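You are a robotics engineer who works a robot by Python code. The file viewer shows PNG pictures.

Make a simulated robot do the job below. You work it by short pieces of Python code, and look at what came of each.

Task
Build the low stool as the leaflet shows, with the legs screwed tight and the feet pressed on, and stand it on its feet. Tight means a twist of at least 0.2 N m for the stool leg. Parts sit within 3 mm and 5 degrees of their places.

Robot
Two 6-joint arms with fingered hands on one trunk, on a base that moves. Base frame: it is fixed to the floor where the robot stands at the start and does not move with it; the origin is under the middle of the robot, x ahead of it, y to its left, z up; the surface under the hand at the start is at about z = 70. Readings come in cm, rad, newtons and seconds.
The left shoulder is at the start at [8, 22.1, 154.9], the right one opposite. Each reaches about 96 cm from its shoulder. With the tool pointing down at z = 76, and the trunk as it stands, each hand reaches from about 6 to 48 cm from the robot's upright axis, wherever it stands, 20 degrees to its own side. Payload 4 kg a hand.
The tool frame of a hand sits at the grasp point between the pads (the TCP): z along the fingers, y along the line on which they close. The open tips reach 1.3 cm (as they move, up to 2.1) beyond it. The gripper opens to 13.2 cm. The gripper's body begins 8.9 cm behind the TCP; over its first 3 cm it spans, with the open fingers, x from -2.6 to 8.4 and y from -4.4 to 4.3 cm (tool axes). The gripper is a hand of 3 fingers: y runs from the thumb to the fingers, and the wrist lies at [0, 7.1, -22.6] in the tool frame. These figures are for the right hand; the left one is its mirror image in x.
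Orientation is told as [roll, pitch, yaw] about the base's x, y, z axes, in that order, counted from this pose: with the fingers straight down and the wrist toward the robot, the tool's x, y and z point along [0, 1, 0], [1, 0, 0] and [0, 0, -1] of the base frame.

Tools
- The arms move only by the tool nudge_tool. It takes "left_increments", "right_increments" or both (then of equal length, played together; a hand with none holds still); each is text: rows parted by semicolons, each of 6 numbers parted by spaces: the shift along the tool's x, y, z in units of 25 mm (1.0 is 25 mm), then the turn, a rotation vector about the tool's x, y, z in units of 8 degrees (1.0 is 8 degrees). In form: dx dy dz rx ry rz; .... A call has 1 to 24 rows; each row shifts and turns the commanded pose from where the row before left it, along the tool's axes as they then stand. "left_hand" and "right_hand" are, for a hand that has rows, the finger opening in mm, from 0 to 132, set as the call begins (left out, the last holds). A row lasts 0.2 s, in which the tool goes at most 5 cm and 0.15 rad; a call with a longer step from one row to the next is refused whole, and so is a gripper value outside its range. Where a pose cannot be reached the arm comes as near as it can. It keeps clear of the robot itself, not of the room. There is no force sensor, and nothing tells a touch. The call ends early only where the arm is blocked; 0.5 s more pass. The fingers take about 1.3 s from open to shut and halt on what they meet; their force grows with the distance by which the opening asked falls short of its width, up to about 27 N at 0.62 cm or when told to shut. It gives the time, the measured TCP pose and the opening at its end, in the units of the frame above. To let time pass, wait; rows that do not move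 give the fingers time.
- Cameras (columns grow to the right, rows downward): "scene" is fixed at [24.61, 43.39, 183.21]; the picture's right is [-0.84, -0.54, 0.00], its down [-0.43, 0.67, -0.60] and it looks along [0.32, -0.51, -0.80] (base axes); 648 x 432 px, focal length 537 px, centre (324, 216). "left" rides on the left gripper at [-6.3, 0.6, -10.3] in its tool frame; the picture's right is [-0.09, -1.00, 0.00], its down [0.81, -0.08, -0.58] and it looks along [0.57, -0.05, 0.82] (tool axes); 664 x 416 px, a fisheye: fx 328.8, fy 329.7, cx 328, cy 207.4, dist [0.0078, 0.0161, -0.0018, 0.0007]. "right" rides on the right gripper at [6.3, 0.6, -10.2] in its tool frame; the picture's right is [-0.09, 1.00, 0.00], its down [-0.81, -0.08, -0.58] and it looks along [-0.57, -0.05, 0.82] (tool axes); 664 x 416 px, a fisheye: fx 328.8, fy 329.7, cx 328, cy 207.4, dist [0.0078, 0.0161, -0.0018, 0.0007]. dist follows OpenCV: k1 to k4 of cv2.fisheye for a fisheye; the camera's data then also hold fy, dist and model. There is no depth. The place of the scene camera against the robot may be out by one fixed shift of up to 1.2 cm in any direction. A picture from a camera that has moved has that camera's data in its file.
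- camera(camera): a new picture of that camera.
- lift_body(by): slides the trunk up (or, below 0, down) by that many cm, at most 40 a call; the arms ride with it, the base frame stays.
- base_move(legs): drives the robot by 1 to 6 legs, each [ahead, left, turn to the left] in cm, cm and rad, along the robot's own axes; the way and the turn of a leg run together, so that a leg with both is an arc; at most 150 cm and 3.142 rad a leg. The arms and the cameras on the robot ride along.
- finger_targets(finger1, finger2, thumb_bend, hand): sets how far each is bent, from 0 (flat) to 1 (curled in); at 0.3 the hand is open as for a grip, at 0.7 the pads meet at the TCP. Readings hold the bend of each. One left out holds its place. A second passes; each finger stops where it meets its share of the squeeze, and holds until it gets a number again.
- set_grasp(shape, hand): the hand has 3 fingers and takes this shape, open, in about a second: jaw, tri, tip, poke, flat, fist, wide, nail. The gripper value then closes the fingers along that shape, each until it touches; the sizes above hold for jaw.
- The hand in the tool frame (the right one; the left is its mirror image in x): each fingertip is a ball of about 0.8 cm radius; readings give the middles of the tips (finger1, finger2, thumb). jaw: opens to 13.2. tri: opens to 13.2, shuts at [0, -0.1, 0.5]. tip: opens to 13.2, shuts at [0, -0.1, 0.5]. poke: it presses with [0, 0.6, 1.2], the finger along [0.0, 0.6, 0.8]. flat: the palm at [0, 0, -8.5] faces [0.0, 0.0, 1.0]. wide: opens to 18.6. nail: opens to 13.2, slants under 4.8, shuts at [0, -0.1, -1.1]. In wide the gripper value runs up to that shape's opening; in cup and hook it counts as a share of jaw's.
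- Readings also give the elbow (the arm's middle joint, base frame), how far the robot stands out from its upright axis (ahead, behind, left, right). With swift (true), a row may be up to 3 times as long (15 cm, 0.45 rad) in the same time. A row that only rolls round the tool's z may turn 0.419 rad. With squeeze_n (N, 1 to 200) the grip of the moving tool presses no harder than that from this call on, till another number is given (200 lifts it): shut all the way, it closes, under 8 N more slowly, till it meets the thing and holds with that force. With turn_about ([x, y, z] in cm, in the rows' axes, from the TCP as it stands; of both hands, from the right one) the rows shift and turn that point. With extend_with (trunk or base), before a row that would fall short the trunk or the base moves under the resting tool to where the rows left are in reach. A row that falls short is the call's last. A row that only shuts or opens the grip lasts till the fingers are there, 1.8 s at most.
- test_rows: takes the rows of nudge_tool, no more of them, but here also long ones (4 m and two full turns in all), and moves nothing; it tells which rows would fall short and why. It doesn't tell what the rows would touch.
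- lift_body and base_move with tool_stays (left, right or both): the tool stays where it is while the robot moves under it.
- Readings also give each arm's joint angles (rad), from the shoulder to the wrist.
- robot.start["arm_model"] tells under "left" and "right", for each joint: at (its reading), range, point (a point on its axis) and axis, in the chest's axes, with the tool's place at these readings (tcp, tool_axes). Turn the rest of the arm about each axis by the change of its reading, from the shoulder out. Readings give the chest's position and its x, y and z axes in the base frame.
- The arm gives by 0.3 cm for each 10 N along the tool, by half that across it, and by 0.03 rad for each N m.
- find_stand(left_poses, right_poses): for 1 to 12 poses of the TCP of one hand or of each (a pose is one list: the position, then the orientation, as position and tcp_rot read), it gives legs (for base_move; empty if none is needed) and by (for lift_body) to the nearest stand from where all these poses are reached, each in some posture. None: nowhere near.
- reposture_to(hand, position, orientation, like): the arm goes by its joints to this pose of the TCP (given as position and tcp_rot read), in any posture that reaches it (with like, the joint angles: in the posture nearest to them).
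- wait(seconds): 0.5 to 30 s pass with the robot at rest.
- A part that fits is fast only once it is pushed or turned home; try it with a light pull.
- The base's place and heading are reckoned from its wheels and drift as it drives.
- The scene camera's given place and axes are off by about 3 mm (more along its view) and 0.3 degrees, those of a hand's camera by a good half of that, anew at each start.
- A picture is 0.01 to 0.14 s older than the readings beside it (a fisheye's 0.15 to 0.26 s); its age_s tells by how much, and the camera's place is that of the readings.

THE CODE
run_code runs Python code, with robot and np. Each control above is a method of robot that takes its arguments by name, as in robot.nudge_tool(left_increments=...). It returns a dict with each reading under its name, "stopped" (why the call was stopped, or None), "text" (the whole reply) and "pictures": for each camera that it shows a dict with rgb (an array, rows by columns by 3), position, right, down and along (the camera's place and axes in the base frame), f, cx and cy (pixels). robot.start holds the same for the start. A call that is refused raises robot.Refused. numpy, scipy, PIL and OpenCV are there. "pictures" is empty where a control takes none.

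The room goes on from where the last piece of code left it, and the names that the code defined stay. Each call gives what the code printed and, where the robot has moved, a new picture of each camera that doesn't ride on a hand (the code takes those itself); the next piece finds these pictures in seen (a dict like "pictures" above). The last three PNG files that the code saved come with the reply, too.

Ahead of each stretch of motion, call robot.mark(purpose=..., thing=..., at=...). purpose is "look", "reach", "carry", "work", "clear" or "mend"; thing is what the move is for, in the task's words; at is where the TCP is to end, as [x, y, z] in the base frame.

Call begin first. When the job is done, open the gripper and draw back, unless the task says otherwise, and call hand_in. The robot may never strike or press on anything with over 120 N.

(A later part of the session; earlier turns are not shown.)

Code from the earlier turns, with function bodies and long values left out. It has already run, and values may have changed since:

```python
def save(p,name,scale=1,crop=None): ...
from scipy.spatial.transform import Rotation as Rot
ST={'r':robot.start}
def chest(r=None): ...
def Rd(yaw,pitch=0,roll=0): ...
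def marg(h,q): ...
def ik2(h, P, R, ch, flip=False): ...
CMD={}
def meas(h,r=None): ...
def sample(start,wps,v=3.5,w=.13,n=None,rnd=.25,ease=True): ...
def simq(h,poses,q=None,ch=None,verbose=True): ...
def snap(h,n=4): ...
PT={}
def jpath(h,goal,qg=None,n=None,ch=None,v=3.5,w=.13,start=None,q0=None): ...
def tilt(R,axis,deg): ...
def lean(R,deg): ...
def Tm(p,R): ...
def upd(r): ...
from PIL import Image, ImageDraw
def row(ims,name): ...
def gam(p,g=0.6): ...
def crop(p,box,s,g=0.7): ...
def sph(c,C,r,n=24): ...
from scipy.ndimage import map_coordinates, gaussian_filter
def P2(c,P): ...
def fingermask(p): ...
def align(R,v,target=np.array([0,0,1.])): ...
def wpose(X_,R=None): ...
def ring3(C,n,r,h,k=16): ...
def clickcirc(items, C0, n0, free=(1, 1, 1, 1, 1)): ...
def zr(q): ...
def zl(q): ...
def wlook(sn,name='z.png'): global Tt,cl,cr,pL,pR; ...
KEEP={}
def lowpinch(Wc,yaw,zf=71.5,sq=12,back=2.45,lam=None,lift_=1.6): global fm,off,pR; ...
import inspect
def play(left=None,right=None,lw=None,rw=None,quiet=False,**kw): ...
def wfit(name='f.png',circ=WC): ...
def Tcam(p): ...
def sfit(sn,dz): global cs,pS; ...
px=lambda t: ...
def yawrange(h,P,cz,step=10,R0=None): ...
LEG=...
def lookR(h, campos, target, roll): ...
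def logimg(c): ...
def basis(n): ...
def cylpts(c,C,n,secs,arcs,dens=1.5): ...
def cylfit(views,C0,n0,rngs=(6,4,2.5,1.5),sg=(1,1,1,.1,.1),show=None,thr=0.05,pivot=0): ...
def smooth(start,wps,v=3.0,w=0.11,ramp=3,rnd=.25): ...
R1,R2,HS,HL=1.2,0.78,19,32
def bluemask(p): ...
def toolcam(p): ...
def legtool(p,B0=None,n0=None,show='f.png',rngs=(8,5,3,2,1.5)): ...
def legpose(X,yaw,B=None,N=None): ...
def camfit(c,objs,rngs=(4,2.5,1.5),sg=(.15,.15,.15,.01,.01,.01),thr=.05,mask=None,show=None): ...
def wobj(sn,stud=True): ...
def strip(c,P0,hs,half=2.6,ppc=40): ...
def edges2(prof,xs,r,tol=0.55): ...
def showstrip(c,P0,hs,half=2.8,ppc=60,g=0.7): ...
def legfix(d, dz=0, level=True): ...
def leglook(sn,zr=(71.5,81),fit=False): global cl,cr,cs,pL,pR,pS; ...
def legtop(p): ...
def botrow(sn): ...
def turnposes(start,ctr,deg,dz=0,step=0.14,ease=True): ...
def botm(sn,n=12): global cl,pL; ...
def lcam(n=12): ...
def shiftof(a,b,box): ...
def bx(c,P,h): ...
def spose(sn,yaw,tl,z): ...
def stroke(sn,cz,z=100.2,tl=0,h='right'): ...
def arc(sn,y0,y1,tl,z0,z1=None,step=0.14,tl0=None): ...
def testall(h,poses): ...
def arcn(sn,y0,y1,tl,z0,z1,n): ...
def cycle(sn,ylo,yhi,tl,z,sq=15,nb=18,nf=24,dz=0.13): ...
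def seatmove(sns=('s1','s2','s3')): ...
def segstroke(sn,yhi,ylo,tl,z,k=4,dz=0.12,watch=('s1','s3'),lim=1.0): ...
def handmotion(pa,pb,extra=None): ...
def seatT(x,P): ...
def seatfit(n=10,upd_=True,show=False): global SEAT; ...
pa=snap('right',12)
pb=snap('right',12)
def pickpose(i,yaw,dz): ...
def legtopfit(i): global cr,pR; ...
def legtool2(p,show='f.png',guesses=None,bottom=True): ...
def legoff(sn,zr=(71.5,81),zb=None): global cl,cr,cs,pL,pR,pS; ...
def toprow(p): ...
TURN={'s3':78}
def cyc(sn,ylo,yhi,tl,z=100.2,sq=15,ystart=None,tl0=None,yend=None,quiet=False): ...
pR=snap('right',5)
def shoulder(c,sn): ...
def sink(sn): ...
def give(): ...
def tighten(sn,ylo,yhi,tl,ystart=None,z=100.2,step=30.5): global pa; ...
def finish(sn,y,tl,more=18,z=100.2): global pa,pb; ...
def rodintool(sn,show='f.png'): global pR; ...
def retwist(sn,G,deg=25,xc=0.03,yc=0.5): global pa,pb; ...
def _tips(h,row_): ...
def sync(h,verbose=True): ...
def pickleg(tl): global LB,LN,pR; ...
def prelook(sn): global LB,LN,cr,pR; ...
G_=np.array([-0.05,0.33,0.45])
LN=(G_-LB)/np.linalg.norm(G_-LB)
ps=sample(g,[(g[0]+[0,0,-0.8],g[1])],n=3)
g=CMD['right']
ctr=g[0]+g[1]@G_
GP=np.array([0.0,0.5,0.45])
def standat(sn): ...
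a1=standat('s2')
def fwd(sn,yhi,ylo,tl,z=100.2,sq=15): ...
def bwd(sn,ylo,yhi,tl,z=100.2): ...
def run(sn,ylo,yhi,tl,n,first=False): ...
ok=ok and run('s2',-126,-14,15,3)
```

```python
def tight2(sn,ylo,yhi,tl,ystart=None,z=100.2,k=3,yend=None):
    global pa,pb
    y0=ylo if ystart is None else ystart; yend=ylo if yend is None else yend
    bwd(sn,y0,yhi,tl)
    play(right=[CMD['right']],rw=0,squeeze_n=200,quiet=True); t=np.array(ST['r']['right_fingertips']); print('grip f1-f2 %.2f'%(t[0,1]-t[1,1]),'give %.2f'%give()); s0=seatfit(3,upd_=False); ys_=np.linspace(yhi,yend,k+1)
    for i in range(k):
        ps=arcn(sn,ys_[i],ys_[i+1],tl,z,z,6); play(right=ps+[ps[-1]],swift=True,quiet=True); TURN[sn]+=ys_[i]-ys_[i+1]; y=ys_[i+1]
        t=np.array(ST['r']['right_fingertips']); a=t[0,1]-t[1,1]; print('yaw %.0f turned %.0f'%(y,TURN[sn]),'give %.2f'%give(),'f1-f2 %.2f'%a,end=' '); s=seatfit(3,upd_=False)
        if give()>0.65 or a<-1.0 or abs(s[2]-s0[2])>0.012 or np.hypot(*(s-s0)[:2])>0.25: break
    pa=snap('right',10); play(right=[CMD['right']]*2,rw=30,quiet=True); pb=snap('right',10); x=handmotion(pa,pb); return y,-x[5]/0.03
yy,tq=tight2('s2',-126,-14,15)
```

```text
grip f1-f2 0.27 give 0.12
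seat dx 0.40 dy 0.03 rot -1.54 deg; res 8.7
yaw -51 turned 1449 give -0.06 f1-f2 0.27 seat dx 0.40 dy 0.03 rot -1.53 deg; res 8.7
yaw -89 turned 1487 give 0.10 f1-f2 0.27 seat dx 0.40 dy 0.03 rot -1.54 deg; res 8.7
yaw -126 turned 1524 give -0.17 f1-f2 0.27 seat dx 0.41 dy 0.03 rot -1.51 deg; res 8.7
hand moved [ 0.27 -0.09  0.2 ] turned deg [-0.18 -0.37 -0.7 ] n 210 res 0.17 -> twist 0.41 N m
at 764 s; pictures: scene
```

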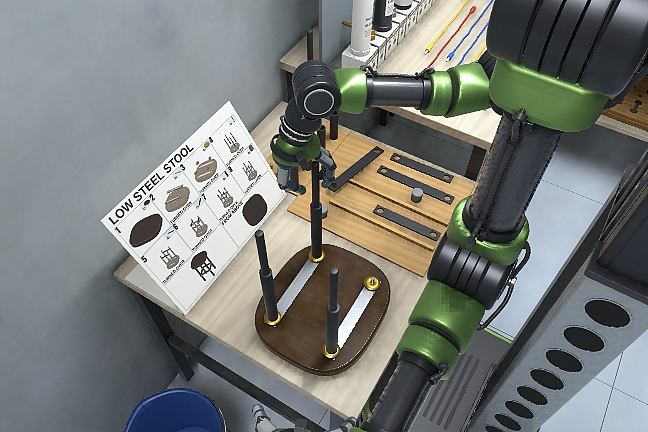

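```python
def twistmeas(sn,y0,yhi,deg,tl=15,z=100.2):
    global pa,pb
    if abs(y0-yhi)>1: bwd(sn,y0,yhi,tl)
    play(right=[CMD['right']],rw=0,squeeze_n=200,quiet=True); t=np.array(ST['r']['right_fingertips']); print('grip f1-f2 %.2f'%(t[0,1]-t[1,1]),'give %.2f'%give())
    ps=arc(sn,yhi,yhi-deg,tl,z,step=0.11); play(right=ps+[ps[-1]]*2,quiet=True); TURN[sn]+=deg; p0=snap('right',10); t=np.array(ST['r']['right_fingertips']); print('twisted f1-f2 %.2f'%(t[0,1]-t[1,1]),'give %.2f'%give())
    upd(robot.wait(seconds=0.5)); pa=snap('right',10); print('during the pause:',end=' '); handmotion(p0,pa); print('give %.2f'%give())
    play(right=[CMD['right']]*2,rw=30,quiet=True); pb=snap('right',10); print('on letting go:',end=' '); x=handmotion(pa,pb); print('give %.2f'%give()); seatfit(3,upd_=False); return yhi-deg,-x[5]/0.03
yy,tq=twistmeas('s2',-126,-40,45)
```

```text
grip f1-f2 0.59 give -0.08
twisted f1-f2 0.89 give 0.50
during the pause: hand moved [ 0.01 -0.01  0.01] turned deg [ 0.04 -0.2  -0.55] n 240 res 0.10 -> twist 0.32 N m
give 0.32
on letting go: hand moved [ 0.12 -0.07 -0.01] turned deg [-0.15 -0.07 -0.24] n 241 res 0.13 -> twist 0.14 N m
give 0.10
seat dx 0.41 dy 0.03 rot -1.51 deg; res 8.7
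at 772 s; pictures: scene
```

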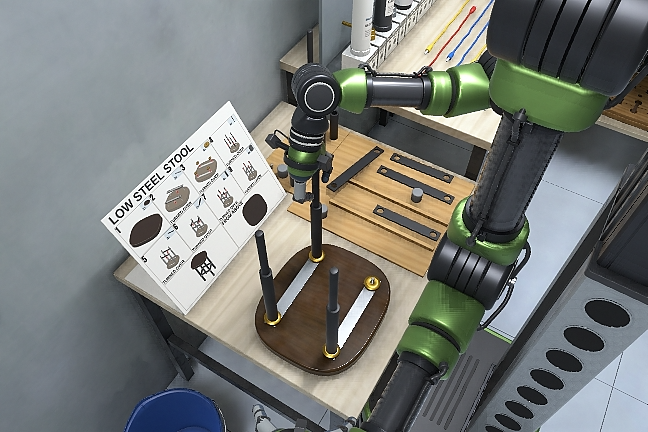

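```python
GP[0]=-0.08
yy,tq=twistmeas('s2',yy,-30,55)
```

```text
grip f1-f2 -0.24 give -0.07
twisted f1-f2 -1.27 give 0.61
during the pause: hand moved [ 0.01 -0.03 -0.01] turned deg [-0.14 -0.26 -0.82] n 248 res 0.12 -> twist 0.47 N m
give 0.50
on letting go: hand moved [-0.13 -0.21  0.16] turned deg [-0.3  -0.2  -0.28] n 240 res 0.11 -> twist 0.17 N m
give 0.24
seat dx 0.41 dy -0.02 rot -1.76 deg; res 8.7
at 780 s; pictures: scene
```

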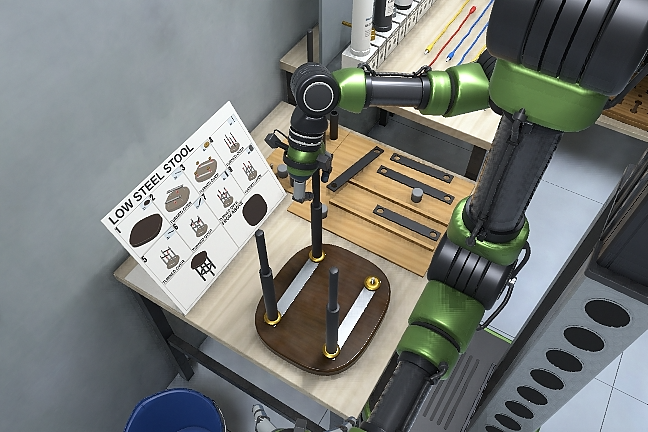

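```python
seatfit(6)
GT={'right':np.array([0.0,0.25,0.45]),'left':np.array([0.0,0.25,0.45])}
def tpose(h,ax,yaw,beta,z,tl=0):
    R=tilt(lean(Rd(yaw),tl),[0,1,0],-beta if h=='right' else beta); return (np.r_[ax[:2],z]-R@GT[h],R)
R=tpose('right',PT['s2'],-90,35,90)[1]; print('up in tool',R.T@[0,0,1])
AX2=a1.copy(); print(AX2,PT['s2'])
for yaw in range(-170,-40,15):
    q,e=ik2('right',*tpose('right',AX2,yaw,35,90.3),chest()); m=marg('right',q); print(yaw,'e %.2f m %.2f j%d'%(e,m.min(),m.argmin()),q)
```

```text
seat dx 0.41 dy -0.02 rot -1.76 deg; res 8.6
up in tool [-0.57  0.   -0.82]
[ 63.42 -15.79] [ 63.44 -15.81  75.98]
-170 e 0.00 m 0.08 j5 [-0.48 -0.02  1.36  0.48 -0.52 -2.92]
-155 e 0.00 m 0.10 j5 [-0.42  0.07  1.26  0.79 -0.69  2.9 ]
-140 e 0.00 m 0.40 j5 [-0.39  0.18  1.12  0.92 -0.89  2.61]
-125 e 0.01 m 0.63 j5 [-0.39  0.3   0.94  0.97 -1.06  2.38]
-110 e 0.00 m 0.66 j2 [-0.4   0.46  0.69  0.97 -1.2   2.15]
-95 e 0.43 m 0.26 j2 [-0.44  0.68  0.3   0.95 -1.26  1.88]
-80 e 3.12 m 0.43 j2 [-0.48  0.63  0.46  0.82 -1.48  1.85]
-65 e 4.14 m 0.33 j4 [-0.54  0.55  0.67  0.73 -1.67  1.79]
-50 e 5.35 m 0.20 j4 [-0.59  0.57  0.67  0.62 -1.81  1.64]
at 780 s; pictures: none, as the robot has not moved
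```

```python
sync('right'); g=CMD['right']
w1=tpose('right',AX2,-100,35,99.8); w2=tpose('right',AX2,-113,35,90.2)
ps=sample(g,[w1],w=0.12)+sample(w1,[w2],v=2.2,w=0.1); simq('right',ps); testall('right',ps+[tpose('right',AX2,-140,35,90.2)])
robot.mark(purpose='reach',thing='stool leg',at=list(map(float,w2[0])))
play(right=[g]+ps+[ps[-1]]*2,rw=48)
def thickfit(h,ax,show='f.png'):
    p=snap(h,5); Tc=Tm(*meas(h)); n0=Tc[:3,:3].T@[0,0,1.]; B0=(np.linalg.inv(Tc)@np.r_[ax[:2],74.4,1])[:3]; tc=toolcam(p); mk=bluemask(p); best=None
    V=([(R1,1,HS-.3),(R2,HS+1.5,26)],[(R1,HS,1),(R1,0,1)])
    for dx in (-0.3,0,0.3):
      for dz in (-0.25,0,0.25):
        C,n,res,k=cylfit([(tc,mk)+V],B0+dz*n0+[dx,0,0],n0,rngs=(8,4,2),pivot=16,sg=(.3,.3,.15,.003,.003),thr=0.03)
        if best is None or k[0]/(.5+res)>best[0]: best=(k[0]/(.5+res),C,n)
    C,n,res,k=cylfit([(tc,mk)+V],best[1],best[2],rngs=(2,1.5),pivot=16,sg=(.3,.3,.15,.003,.003),show=show,thr=0.03)
    G=C+n*((np.array([0,0,.45])-C)@n); print('leg nearest the pads',G,res,k); save(p,'r.png',2); return G
G=thickfit('right',AX2)
```

```text
right sync shift [-0.06  0.04  0.04] [-0.02  0.05  0.05]
right 14 rows; err 0.00 margin (0.488, 'row', 5, 'joint', 4) max dq 0.08 q [-0.4   0.43  0.74  0.98 -1.18  2.19]
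every row is in reach
right t=783.9 [ 63.84 -15.61  90.73] [ -35.01    0.06 -112.82] w 4.79 | meas-cmd [0.08 0.06 0.16] [ 0.06 -0.02  0.18] chest [20.13, -24.25, 158.25]
leg nearest the pads [0.05 0.4  0.42] 0.35240906890453044 [53]
at 784 s; pictures: scene, f.png, r.png
```

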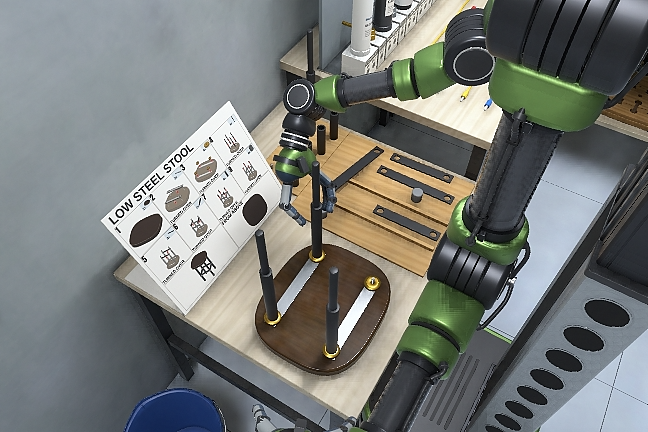

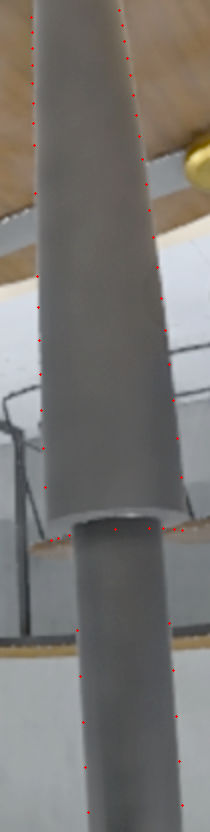

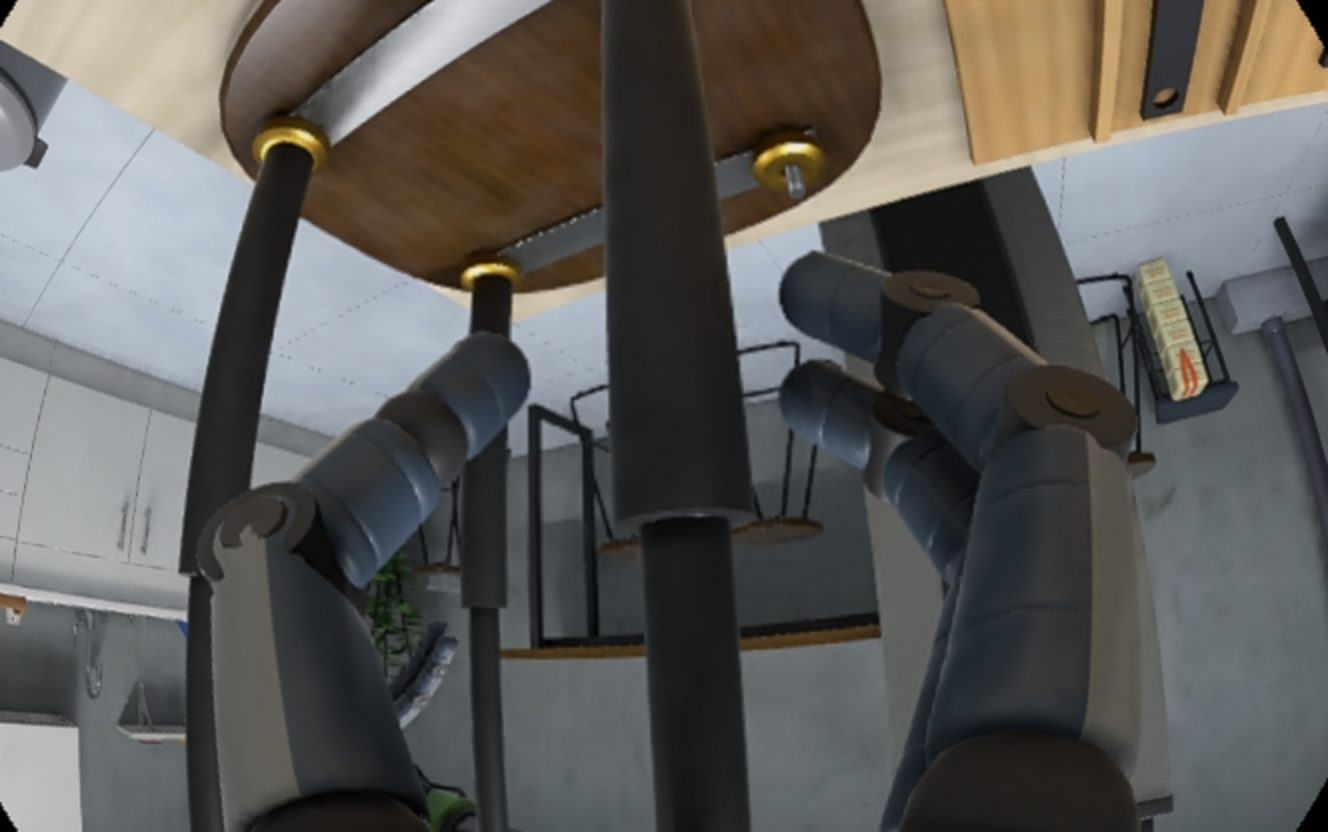

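```python
def giveh(h):
    p,R=meas(h); return np.degrees(Rot.from_matrix(R@CMD[h][1].T).as_rotvec())
def hardtwist(h,G,steps=(8,8,8),release=48):
    global pa,pb
    g=CMD[h]; d=g[1]@np.array([G[0]-0.03,G[1]-0.35,0]); d[2]=0; t=(g[0]+d,g[1]); W={('rw' if h=='right' else 'lw'):0}
    robot.mark(purpose='work',thing='stool leg',at=list(map(float,t[0])))
    s0=seatfit(3,upd_=False)
    play(**{h:[t]},**W,squeeze_n=200,quiet=True); print('grip',ST['r'][h+'_fingertips'],'give',giveh(h))
    ctr=t[0]+t[1]@np.array([0.03,0.35,0.45])
    for dg in steps:
        ps=turnposes(CMD[h],ctr,-dg,step=0.1); play(**{h:ps+[ps[-1]]},quiet=True); print(ST['r'][h+'_fingertips'],'give',giveh(h),end=' '); s=seatfit(3,upd_=False)
        if abs(s[2]-s0[2])>0.015 or np.hypot(*(s-s0)[:2])>0.35: print('seat turns'); break
    upd(robot.wait(seconds=0.5)); pa=snap(h,10); print('after pause give',giveh(h))
    W={k:release for k in W}; robot.mark(purpose='clear',thing='stool leg',at=list(map(float,CMD[h][0])))
    play(**{h:[CMD[h]]*2},**W,quiet=True); pb=snap(h,10); print('released give',giveh(h)); x=handmotion(pa,pb); seatfit(6); return x
x=hardtwist('right',G)
```

```text
seat dx 0.42 dy -0.05 rot -1.60 deg; res 7.8
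grip [[1.19, 1.96, 0.46], [-1.25, 1.71, 0.44], [0.05, -1.47, 0.29]] give [-0.15 -0.05  0.3 ]
[[1.21, 1.74, 0.53], [-1.25, 1.71, 0.44], [0.05, -1.47, 0.29]] give [-0.28 -0.02  0.16] seat dx 0.43 dy -0.06 rot -1.58 deg; res 7.9
[[1.21, 1.74, 0.53], [-1.25, 1.71, 0.44], [0.05, -1.47, 0.29]] give [-0.09 -0.21  0.43] seat dx 0.43 dy -0.07 rot -1.57 deg; res 7.8
[[1.19, 1.77, 0.36], [-1.25, 1.71, 0.44], [0.05, -1.47, 0.29]] give [-0.32  0.02  0.29] seat dx 0.43 dy -0.07 rot -1.56 deg; res 8.1
after pause give [-0.31  0.18  0.24]
released give [-0.07  0.17 -0.17]
hand moved [ 0.13 -0.14  0.07] turned deg [ 0.1   0.01 -0.41] n 119 res 0.19 -> twist 0.24 N m
seat dx 0.43 dy -0.07 rot -1.53 deg; res 8.1
at 793 s; pictures: scene
```

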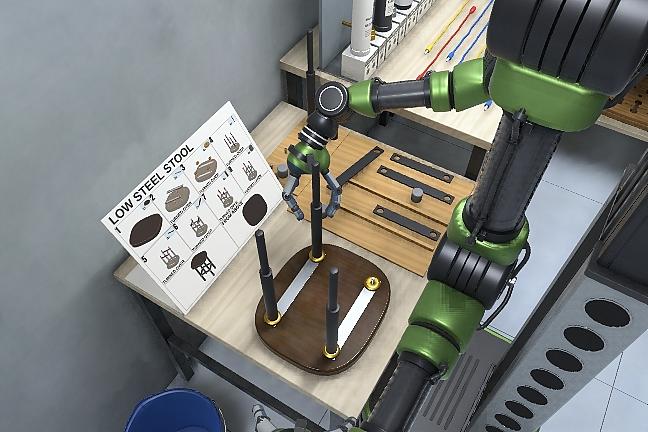

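```python
pc=snap('right',60); KEEP['tex0']=pc
def enh(p,box,s=3,sig=6,gain=14):
    g=np.asarray(p['rgb'],float).mean(2); h=gaussian_filter(g,0.8)-gaussian_filter(g,sig); x0,y0,x1,y1=box
    return Image.fromarray(np.clip(128+gain*h[y0:y1,x0:x1],0,255).astype(np.uint8)).resize(((x1-x0)*s,(y1-y0)*s),Image.BICUBIC).convert('RGB')
row([enh(pc,(290,0,400,416),3,4,40),crop(gam(pc,0.5),(290,0,400,416),3)],'z.png')
```

```text
at 793 s; pictures: z.png
```

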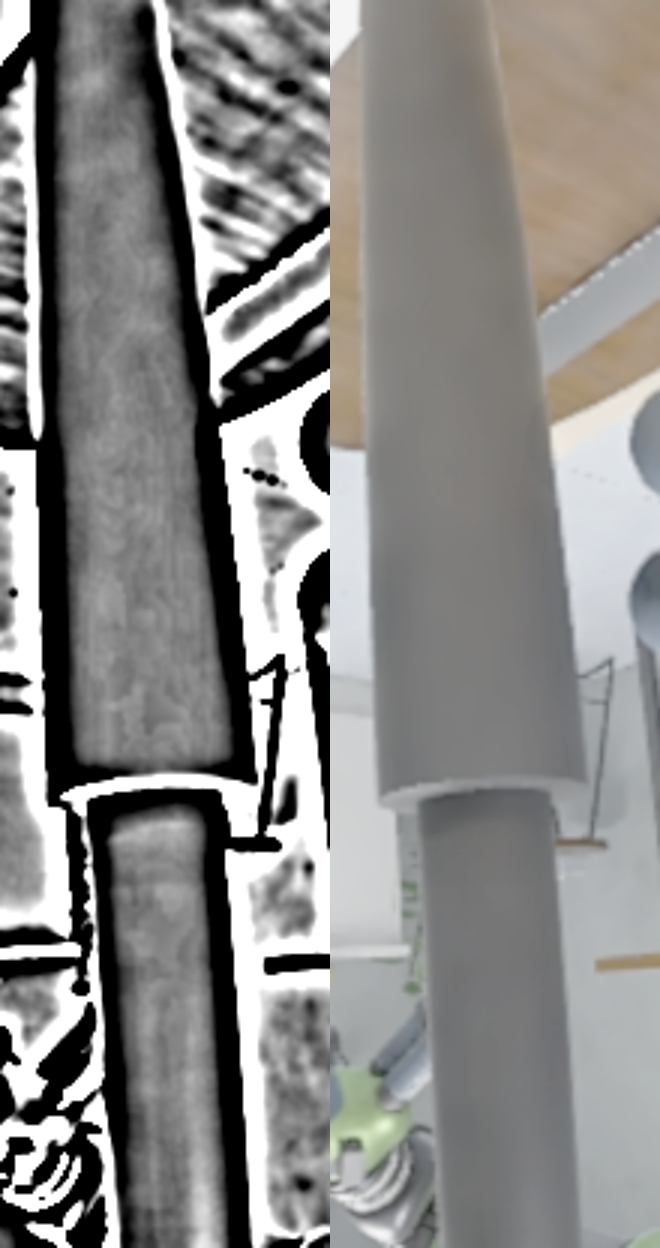

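```python
def reswing(h,deg):
    g=CMD[h]; ctr=g[0]+g[1]@np.array([0.03,0.35,0.45]); ps=turnposes(g,ctr,deg,step=0.14); play(**{h:ps+[ps[-1]]},quiet=True)
reswing('right',32); upd(robot.wait(seconds=0.5)); KEEP['tex1']=snap('right',40)
x=hardtwist('right',np.array([0.03,0.35]),steps=(12,12,12)); KEEP['tex2']=snap('right',40)
row([enh(KEEP[k],(290,0,400,280),4,4,50) for k in ('tex0','tex1','tex2')],'z.png')
```

```text
seat dx 0.43 dy -0.05 rot -1.60 deg; res 6.8
grip [[1.12, 1.76, 0.48], [-1.12, 1.75, 0.46], [0.05, -1.57, 0.36]] give [-0.53  0.03  0.03]
[[1.23, 1.71, 0.47], [-1.15, 1.58, 0.42], [0.05, -1.57, 0.36]] give [-0.12  0.26  0.52] seat dx 0.43 dy -0.06 rot -1.61 deg; res 8.0
[[1.23, 1.64, 0.42], [-1.15, 1.58, 0.42], [0.05, -1.57, 0.36]] give [-0.33  0.13  0.49] seat dx 0.43 dy -0.07 rot -1.58 deg; res 7.8
[[1.23, 1.64, 0.42], [-1.15, 1.58, 0.42], [0.05, -1.57, 0.36]] give [-0.35  0.08  0.63] seat dx 0.44 dy -0.07 rot -1.58 deg; res 8.1
after pause give [-0.35  0.08  0.63]
released give [-0.25  0.24 -0.  ]
hand moved [0.05 0.01 0.07] turned deg [ 0.13  0.15 -0.6 ] n 75 res 0.06 -> twist 0.35 N m
seat dx 0.44 dy -0.07 rot -1.54 deg; res 8.2
at 803 s; pictures: scene, z.png
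```

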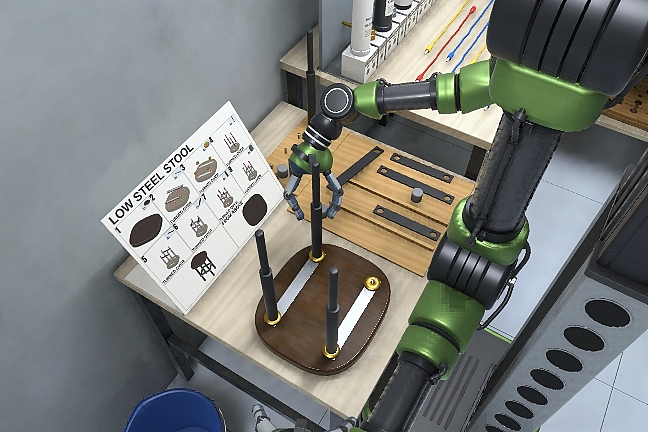

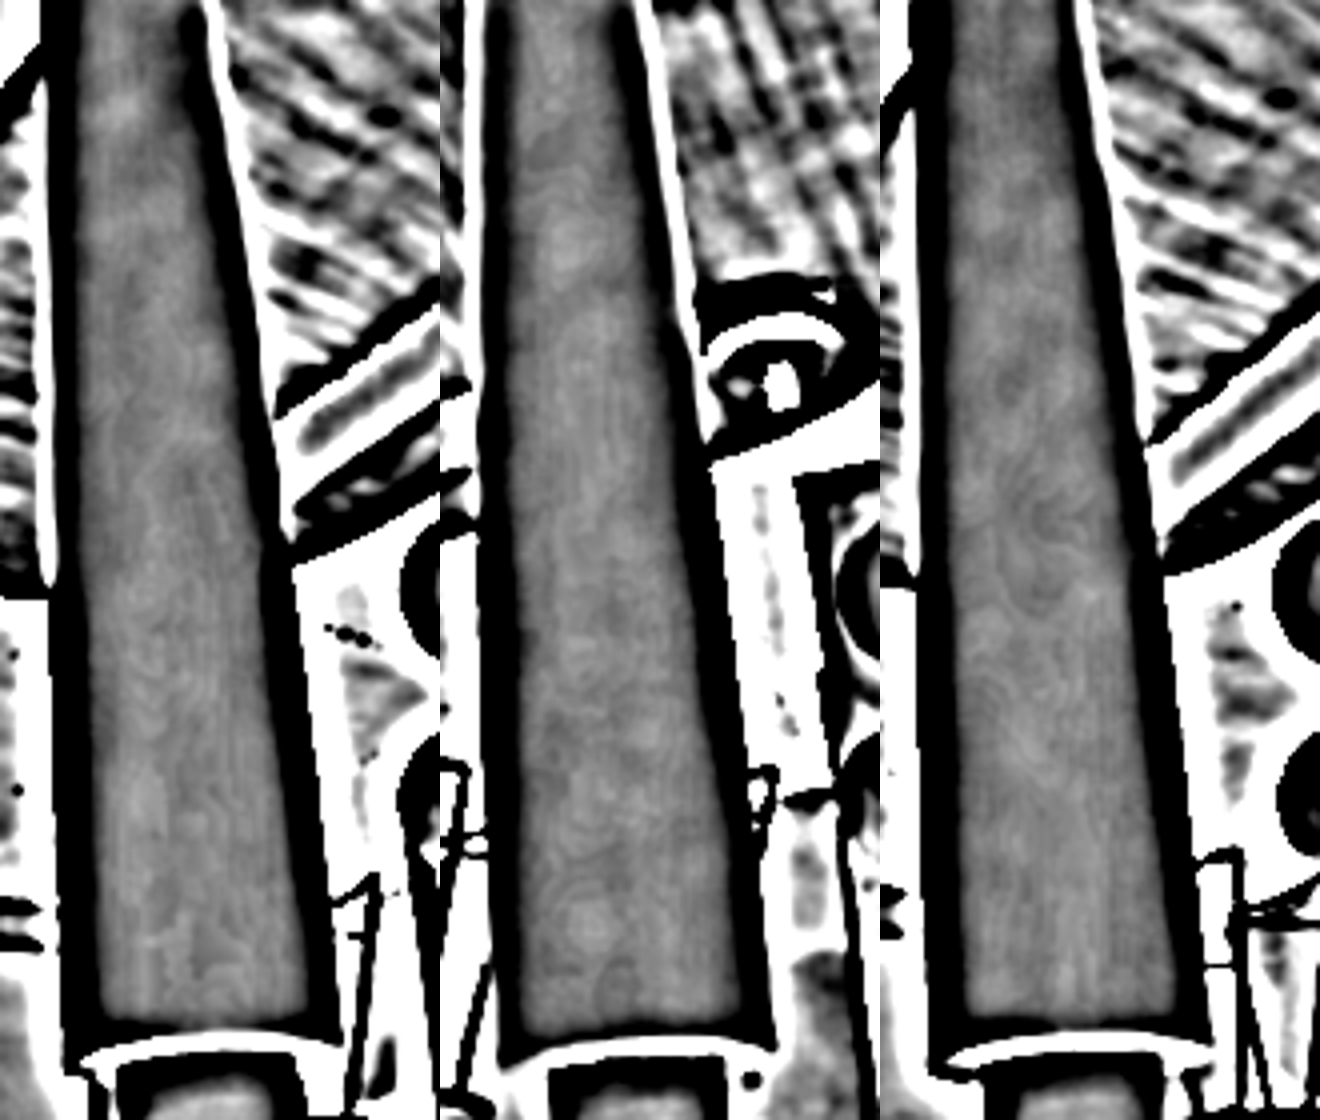

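```python
sync('right'); g=CMD['right']
def handpts(P,R,h='right'):
    s=1 if h=='right' else -1
    L=np.array([[0,0,1.5],[0,3.5,1],[0,-3.5,1],[0,6.5,-4],[0,-6.5,-4],[s*8.4,2.5,-9.5],[s*8.4,-2,-9.5],[0,12.4,-22],[5,7,-22],[-5,7,-22],[0,2,-24]]); return P+L@R.T
def clear_report(ps,h='right',obst=()):
    A=np.concatenate([handpts(*p,h) for p in ps]); print('hand box',A.min(0),A.max(0))
    for nm,xy,top in obst:
        d=np.hypot(np.hypot(*(A[:,:2]-xy[:2]).T),np.clip(A[:,2]-top,0,None)); print('  ',nm,'%.1f'%d.min(),end='')
    print()
out=(g[0]-7*g[1][:,2],g[1]); up=(np.array([70,-29,108.]),tilt(Rd(-125),[0,1,0],-18))
p1=sample(g,[out,up],v=3.8,w=0.13,ease=False); q1,_,_=simq('right',p1)
yw=122; pre=(pickpose(3,yw,7)[0]+[-5,5,0],Rd(yw))
p2=jpath('right',pre,v=5,w=0.3,start=p1[-1],q0=q1); q2,_,_=simq('right',p2,q=q1)
p3=sample(pre,[pickpose(3,yw,5),pickpose(3,yw,2.8)],v=2.5); simq('right',p3+[pickpose(3,yw,-6)],q=q2)
OB=[('s2',PT['s2'],106.5),('leg4',LEG[3],102.8),('panel',np.array([92.8,-64.2]),150),('bottle',np.array([85,-65.]),115)]
clear_report(p1[3:]+p2,obst=OB); clear_report([pickpose(3,yw,-6),pickpose(3,yw,6)],obst=OB[2:]); print(len(p1),len(p2),len(p3))
for p in p2[::2]: print(p[0],np.degrees(np.arccos(-p[1][2,2])))
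```

```text
right sync shift [-0.02 -0.05  0.01] [-0.05  0.03 -0.05]
right 6 rows; err 0.00 margin (0.29, 'row', 1, 'joint', 5) max dq 0.12 q [-0.17  0.19  1.7   0.68 -1.53  2.57]
right 18 rows; err 0.00 margin (0.475, 'row', 0, 'joint', 4) max dq 0.28 q [-0.01  0.49  1.34 -0.58 -1.45 -2.16]
right 7 rows; err 0.01 margin (0.364, 'row', 6, 'joint', 2) max dq 0.54 q [ 0.07  0.81  0.4  -0.73 -0.89 -1.82]
hand box [ 65.09 -57.66 101.03] [ 97.11 -20.67 135.09]
   s2 8.7   leg4 6.7   panel 7.7   bottle 9.4
hand box [ 83.09 -62.66  95.25] [ 94.99 -46.   132.75]
   panel 3.1   bottle 2.4
6 18 6
[ 71.72 -30.56 107.4 ] 11.395394236658712
[ 78.91 -36.25 106.92] 14.341693624333264
[ 85.65 -40.06 108.88] 36.46406331187451
[ 90.87 -41.47 111.62] 52.94808668643769
[ 93.96 -41.1  113.45] 61.00675634484727
[ 94.72 -40.43 113.43] 58.835402068522725
[ 93.39 -41.19 111.82] 46.983314328040436
[ 90.58 -44.49 109.95] 27.94411137708025
[ 87.14 -50.31 109.57] 4.410983436998976
at 803 s; pictures: scene
```

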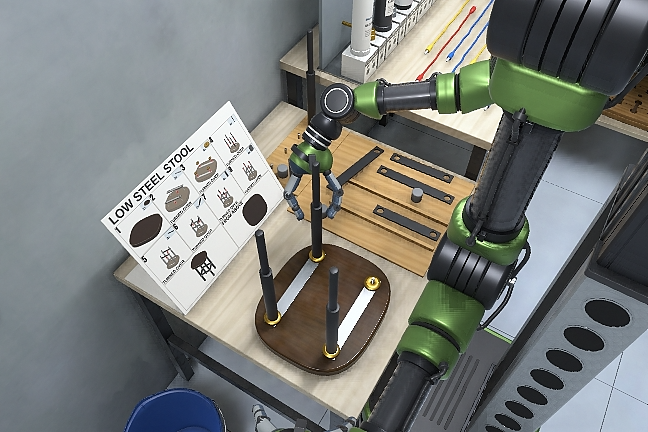

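```python
robot.mark(purpose='reach',thing='stool leg',at=[91.5,-56.5,96.8])
p2=jpath('right',pre,v=4,w=0.24,start=p1[-1],q0=q1)
ps=p1+p2; print(len(ps))
play(right=p1,rw=44); play(right=p2,swift=True)
play(right=p3+[p3[-1]]*2,rw=36,squeeze_n=15); sync('right')
tl=legtopfit(3); save(pR,'r.png',2); print(ST['r']['right_joint angles'])
```

```text
28
right t=805.0 [ 69.99 -29.13 108.42] [ -18.28   -0.23 -125.08] w 4.31 | meas-cmd [-0.01 -0.13  0.42] [-0.03  0.36 -0.08] chest [20.11, -24.31, 158.24]
right t=810.0 [ 86.52 -51.67 109.55] [  0.11  -0.23 122.21] w 4.31 | meas-cmd [-0.02 -0.15 -0.2 ] [0.13 0.22 0.21] chest [20.09, -24.44, 158.25]
right t=811.6 [ 91.72 -56.59 105.6 ] [ -0.11  -0.29 122.04] w 3.61 | meas-cmd [ 0.18 -0.07  0.05] [0.3  0.05 0.04] chest [20.12, -24.45, 158.25]
right sync shift [ 0.   -0.01 -0.02] [ 0.01 -0.01  0.01]
top [ 91.15 -56.28 102.73] in tool [0.29 0.65 2.93] res 0.28 [110]
[0.068, 0.651, 0.0, 0.962, -0.583, -1.218, -2.105]
at 812 s; pictures: scene, f.png, r.png
```

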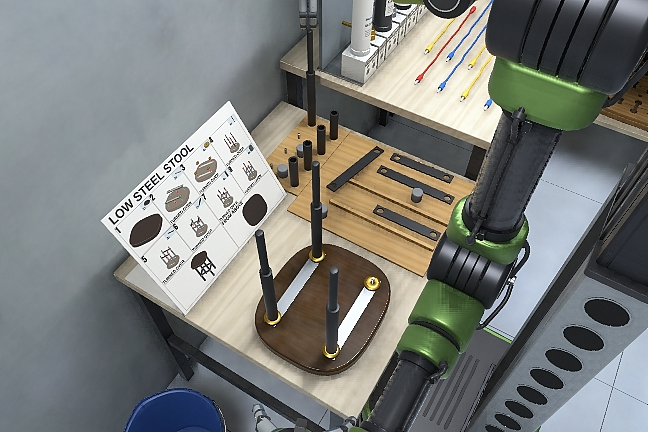

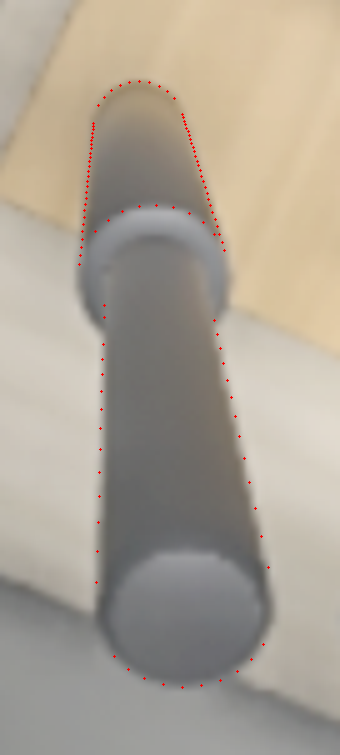

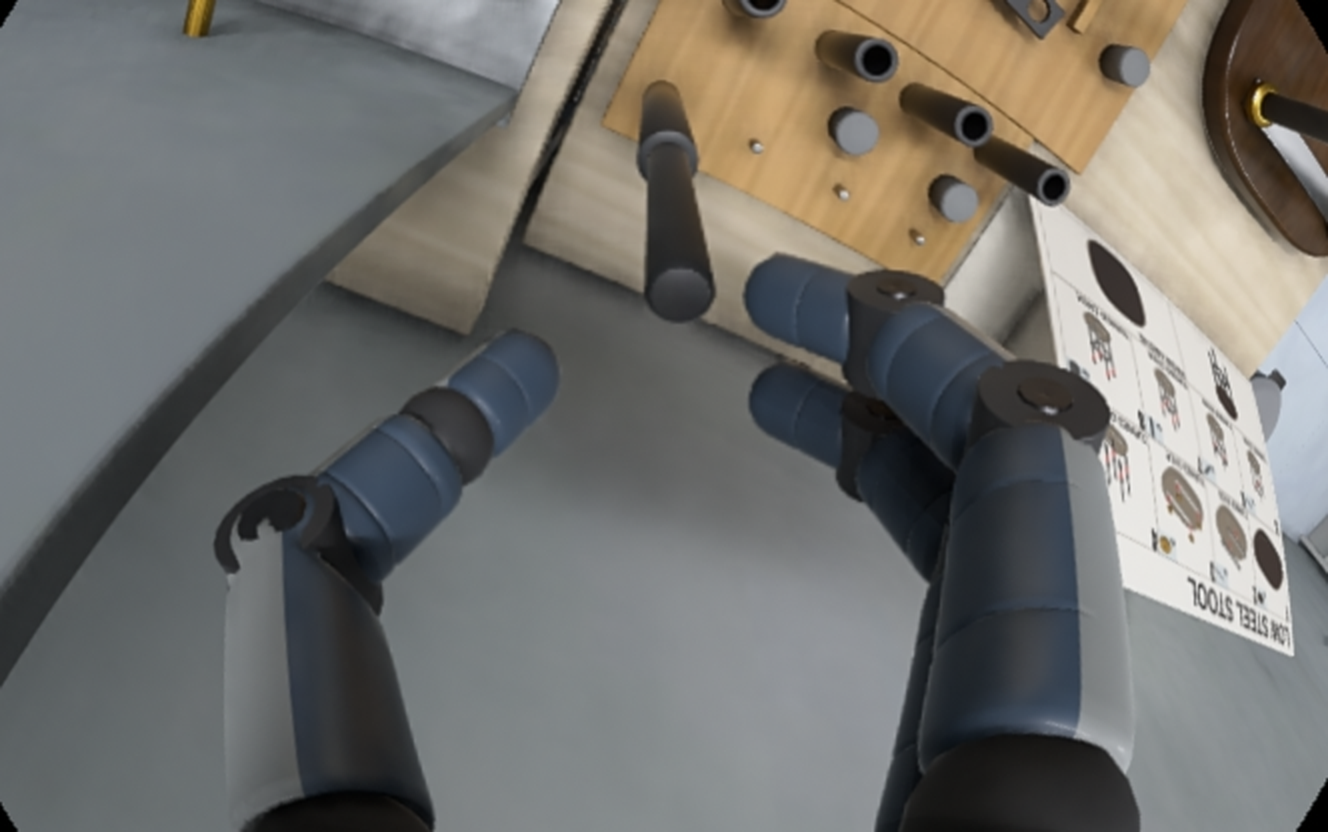

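```python
nxt='s1'; pickleg(tl-[0.05,0,0])
g=CMD['right']; yw=215; pre=legpose(PT['s1']+[0.5,-2.6,2.2],yw)
wps=[(np.array([80,-47,108.3]),align(Rd(135),LN)),(np.array([56,-30,106.5]),align(Rd(195),LN)),(pre[0]+[0.5,-2,1.5],pre[1]),pre]
ps=smooth(g,wps,v=3.3,w=0.125); simq('right',ps); print(len(ps)); testall('right',ps[:24]); clear_report(ps,obst=OB)
```

```text
right t=815.6 [ 91.23 -56.73  96.98] [  0.    -0.46 122.21] w 0.54 | meas-cmd [-0.09 -0.18  0.08] [0.39 0.24 0.2 ] chest [20.14, -24.48, 158.31]
[[1.18, 0.06, 0.27], [-1.26, 1.22, 0.59], [0.0, -1.18, 0.38]]
right t=818.2 [ 91.23 -56.5  108.24] [  0.    -0.29 122.1 ] w 0.44 | meas-cmd [-0.09  0.05 -0.16] [0.24 0.15 0.08] chest [20.15, -24.5, 158.31]
[[1.19, -0.11, 0.16], [-1.26, 1.22, 0.59], [0.03, -0.88, 0.21]]
leg in tool: bottom [ 1.41 -1.9  26.02] tilt [-3.51  5.23] at pads [-0.16  0.44  0.45] res 0.25 [92]
right 21 rows; err 0.01 margin (0.124, 'row', 17, 'joint', 5) max dq 0.13 q [-0.91 -0.2   2.07 -0.12 -1.28 -2.82]
21
every row is in reach
hand box [ 41.81 -62.31 102.82] [ 94.23 -15.09 132.41]
   s2 7.8   leg4 4.1   panel 3.0   bottle 3.9
at 818 s; pictures: scene, f.png
```

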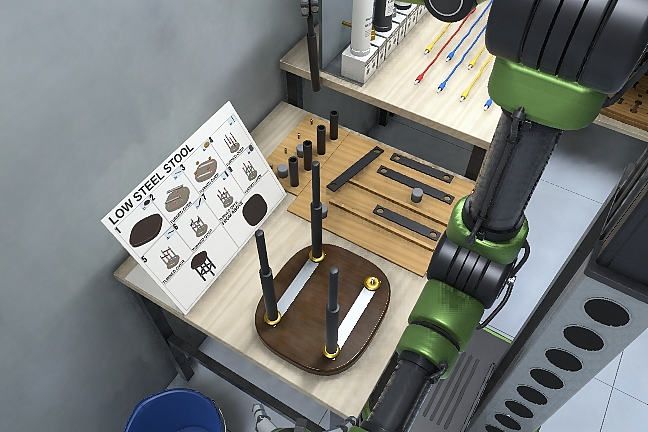

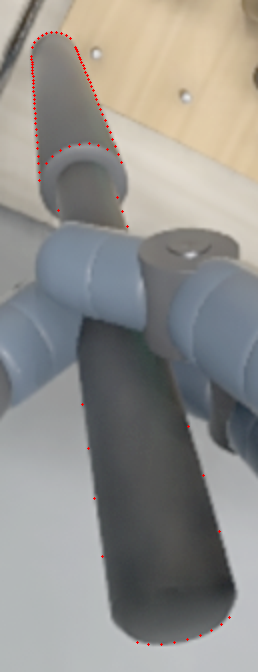

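```python
play(right=ps+[ps[-1]]*3); print(ST['r']['right_fingertips']); upd(robot.wait(seconds=0.5)); sync('right')
Cw,Bc=prelook('s1')
```

```text
right t=823.8 [ 49.38 -18.93 104.51] [  -3.44   -5.44 -145.02] w 0.42 | meas-cmd [-0.11 -0.11  0.2 ] [-0.19  0.12 -0.17] chest [20.03, -24.38, 158.29]
[[1.26, 0.0, 0.35], [-1.2, 1.2, 0.52], [0.03, -0.88, 0.21]]
right sync shift [ 0.   -0.02 -0.02] [-0.01  0.01 -0.01]
washer-PT [-0.32 -0.11 -2.59] 0.32434244890657515 [18]
leg in tool: bottom [ 0.98 -2.24 26.08] tilt [-2.62  5.94] at pads [-0.2   0.44  0.45] res 0.29 [90]
leg-PT (camera frame) [ 0.35 -2.3   2.33] (commanded) [ 0.52 -2.07  2.12]
at 824 s; pictures: scene, z.png
```

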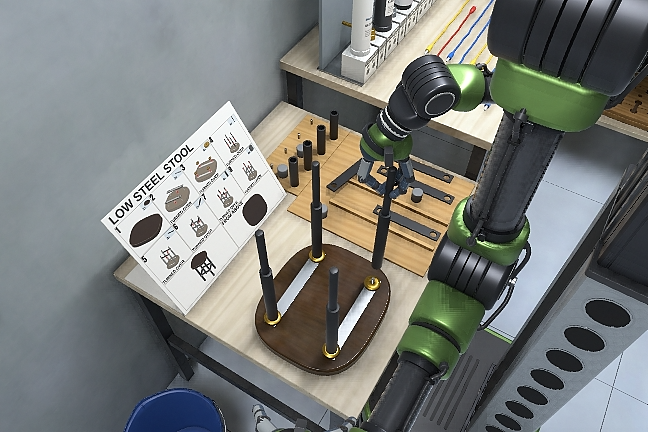

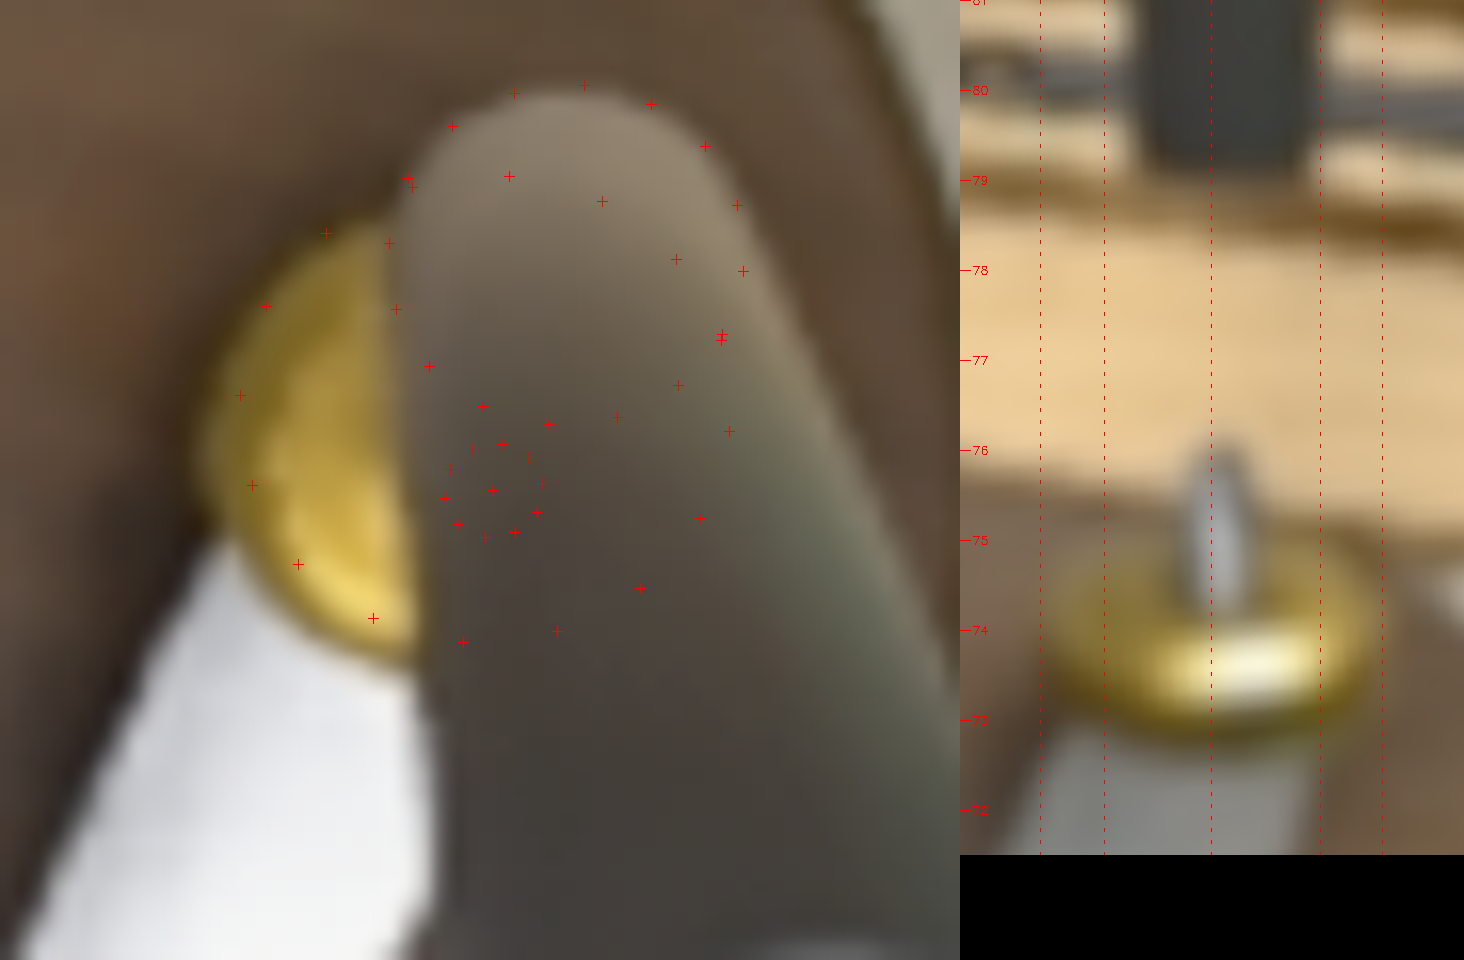

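```python
t=legfix((-0.47,2.08),-1.82)
ps=sample(CMD['right'],[(t[0]+[0,0,0.8],t[1]),t],v=1.0); play(right=ps+[ps[-1]]*3); upd(robot.wait(seconds=0.5))
d=legoff('s1'); print(d@CMD['right'][1],ST['r']['right_fingertips'])
```

```text
right t=826.0 [ 48.93 -16.29 102.57] [  -2.92   -6.02 -145.07] w 0.44 | meas-cmd [-0.13 -0.05  0.1 ] [ 0.2   0.21 -0.17] chest [20.03, -24.36, 158.29]
right cam: leg - washer [-0.04  0.32  0.34] score 0.36 washer-PT [-0.09  0.11]
left: leg lateral [-0.06 -0.06] lat [-0.97 -0.25  0.  ] right cam says -0.04
[-0.3  -0.11 -0.34] [[1.26, 0.0, 0.35], [-1.2, 1.2, 0.52], [0.03, -0.88, 0.21]]
at 827 s; pictures: scene, z.png
```

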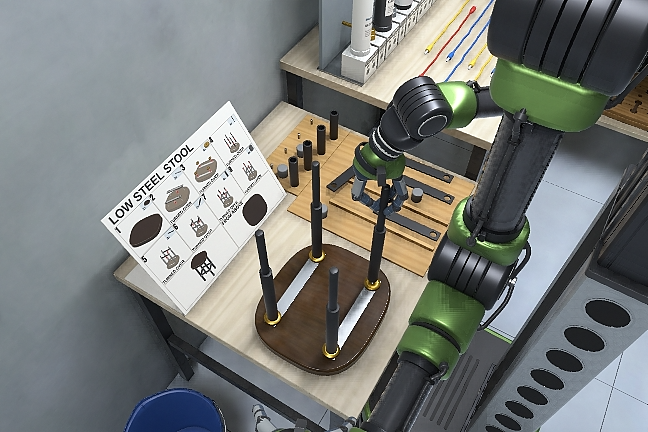

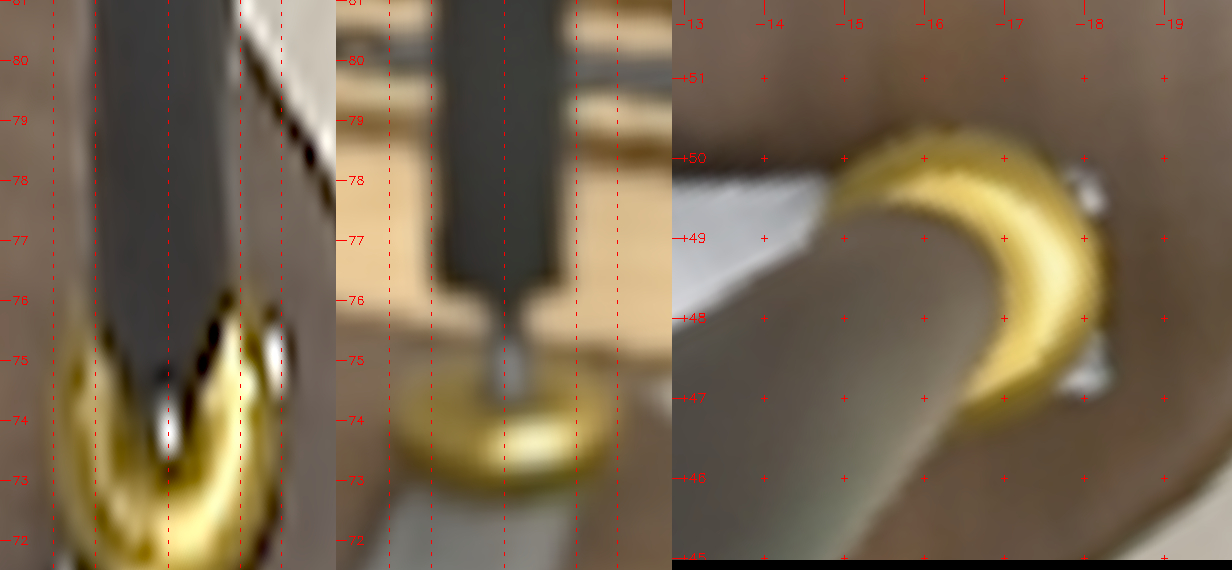

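```python
g=CMD['right']
ps=sample(g,[(g[0]+[-0.08,-0.17,-0.1],g[1])],n=2); play(right=ps+[ps[-1]]*3); upd(robot.wait(seconds=0.5))
d=legoff('s1'); print(d@CMD['right'][1])
```

```text
right t=827.6 [ 49.04 -16.4  102.32] [  -2.92   -6.02 -145.07] w 0.44 | meas-cmd [ 0.06  0.01 -0.05] [ 0.2   0.21 -0.17] chest [20.03, -24.36, 158.29]
right cam: leg - washer [-0.06  0.2   0.18] score 0.35 washer-PT [-0.22  0.11]
left: leg lateral [0.01 0.02] lat [-0.97 -0.25  0.  ] right cam says 0.01
[-0.21 -0.05 -0.17]
at 828 s; pictures: scene, z.png
```

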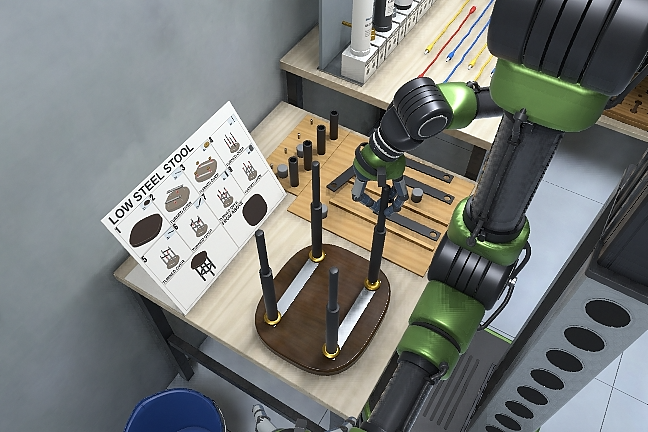

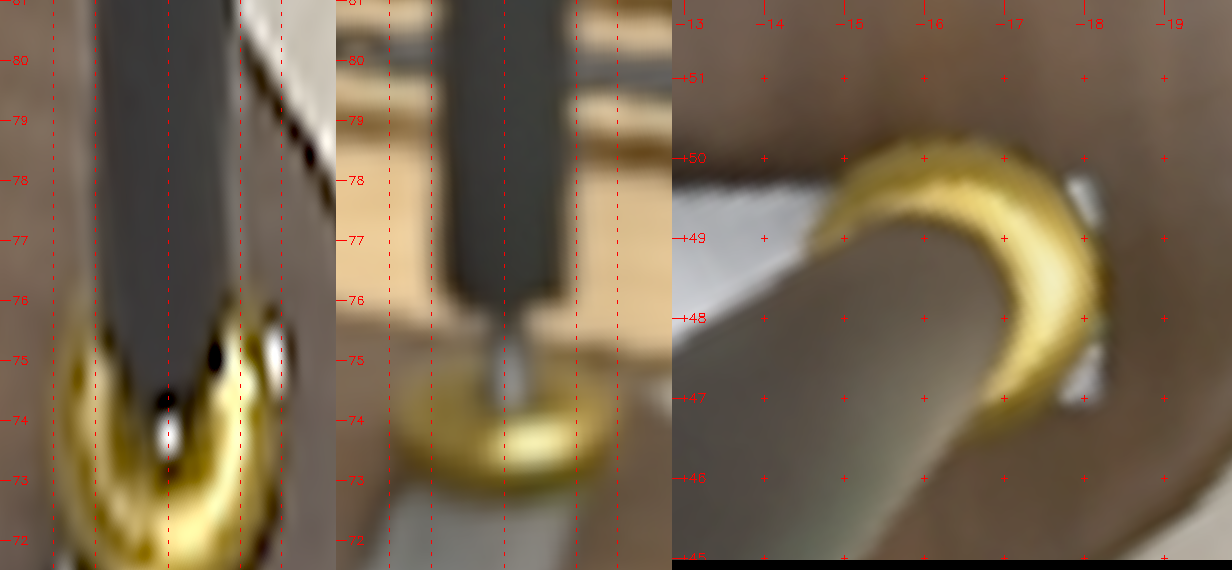

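```python
g=CMD['right']
ps=[(g[0]+[-0.06,-0.08,0],g[1])]*2; ps+=sample(ps[-1],[(g[0]+[-0.06,-0.08,-0.7],g[1])],n=4); play(right=ps+[ps[-1]]*2)
d=legoff('s1'); print(d@CMD['right'][1])
```

```text
right t=829.8 [ 48.81 -16.55 101.69] [  -2.92   -6.02 -145.07] w 0.34 | meas-cmd [-0.11 -0.06  0.02] [ 0.2   0.21 -0.17] chest [20.03, -24.36, 158.29]
right cam: leg - washer [-0.24  0.04 -0.52] score 0.28 washer-PT [-0.18  0.11]
left: leg lateral [0.17 0.14] lat [-0.97 -0.25  0.  ] right cam says 0.22
[-0.15  0.12  0.54]
at 830 s; pictures: scene, z.png
```

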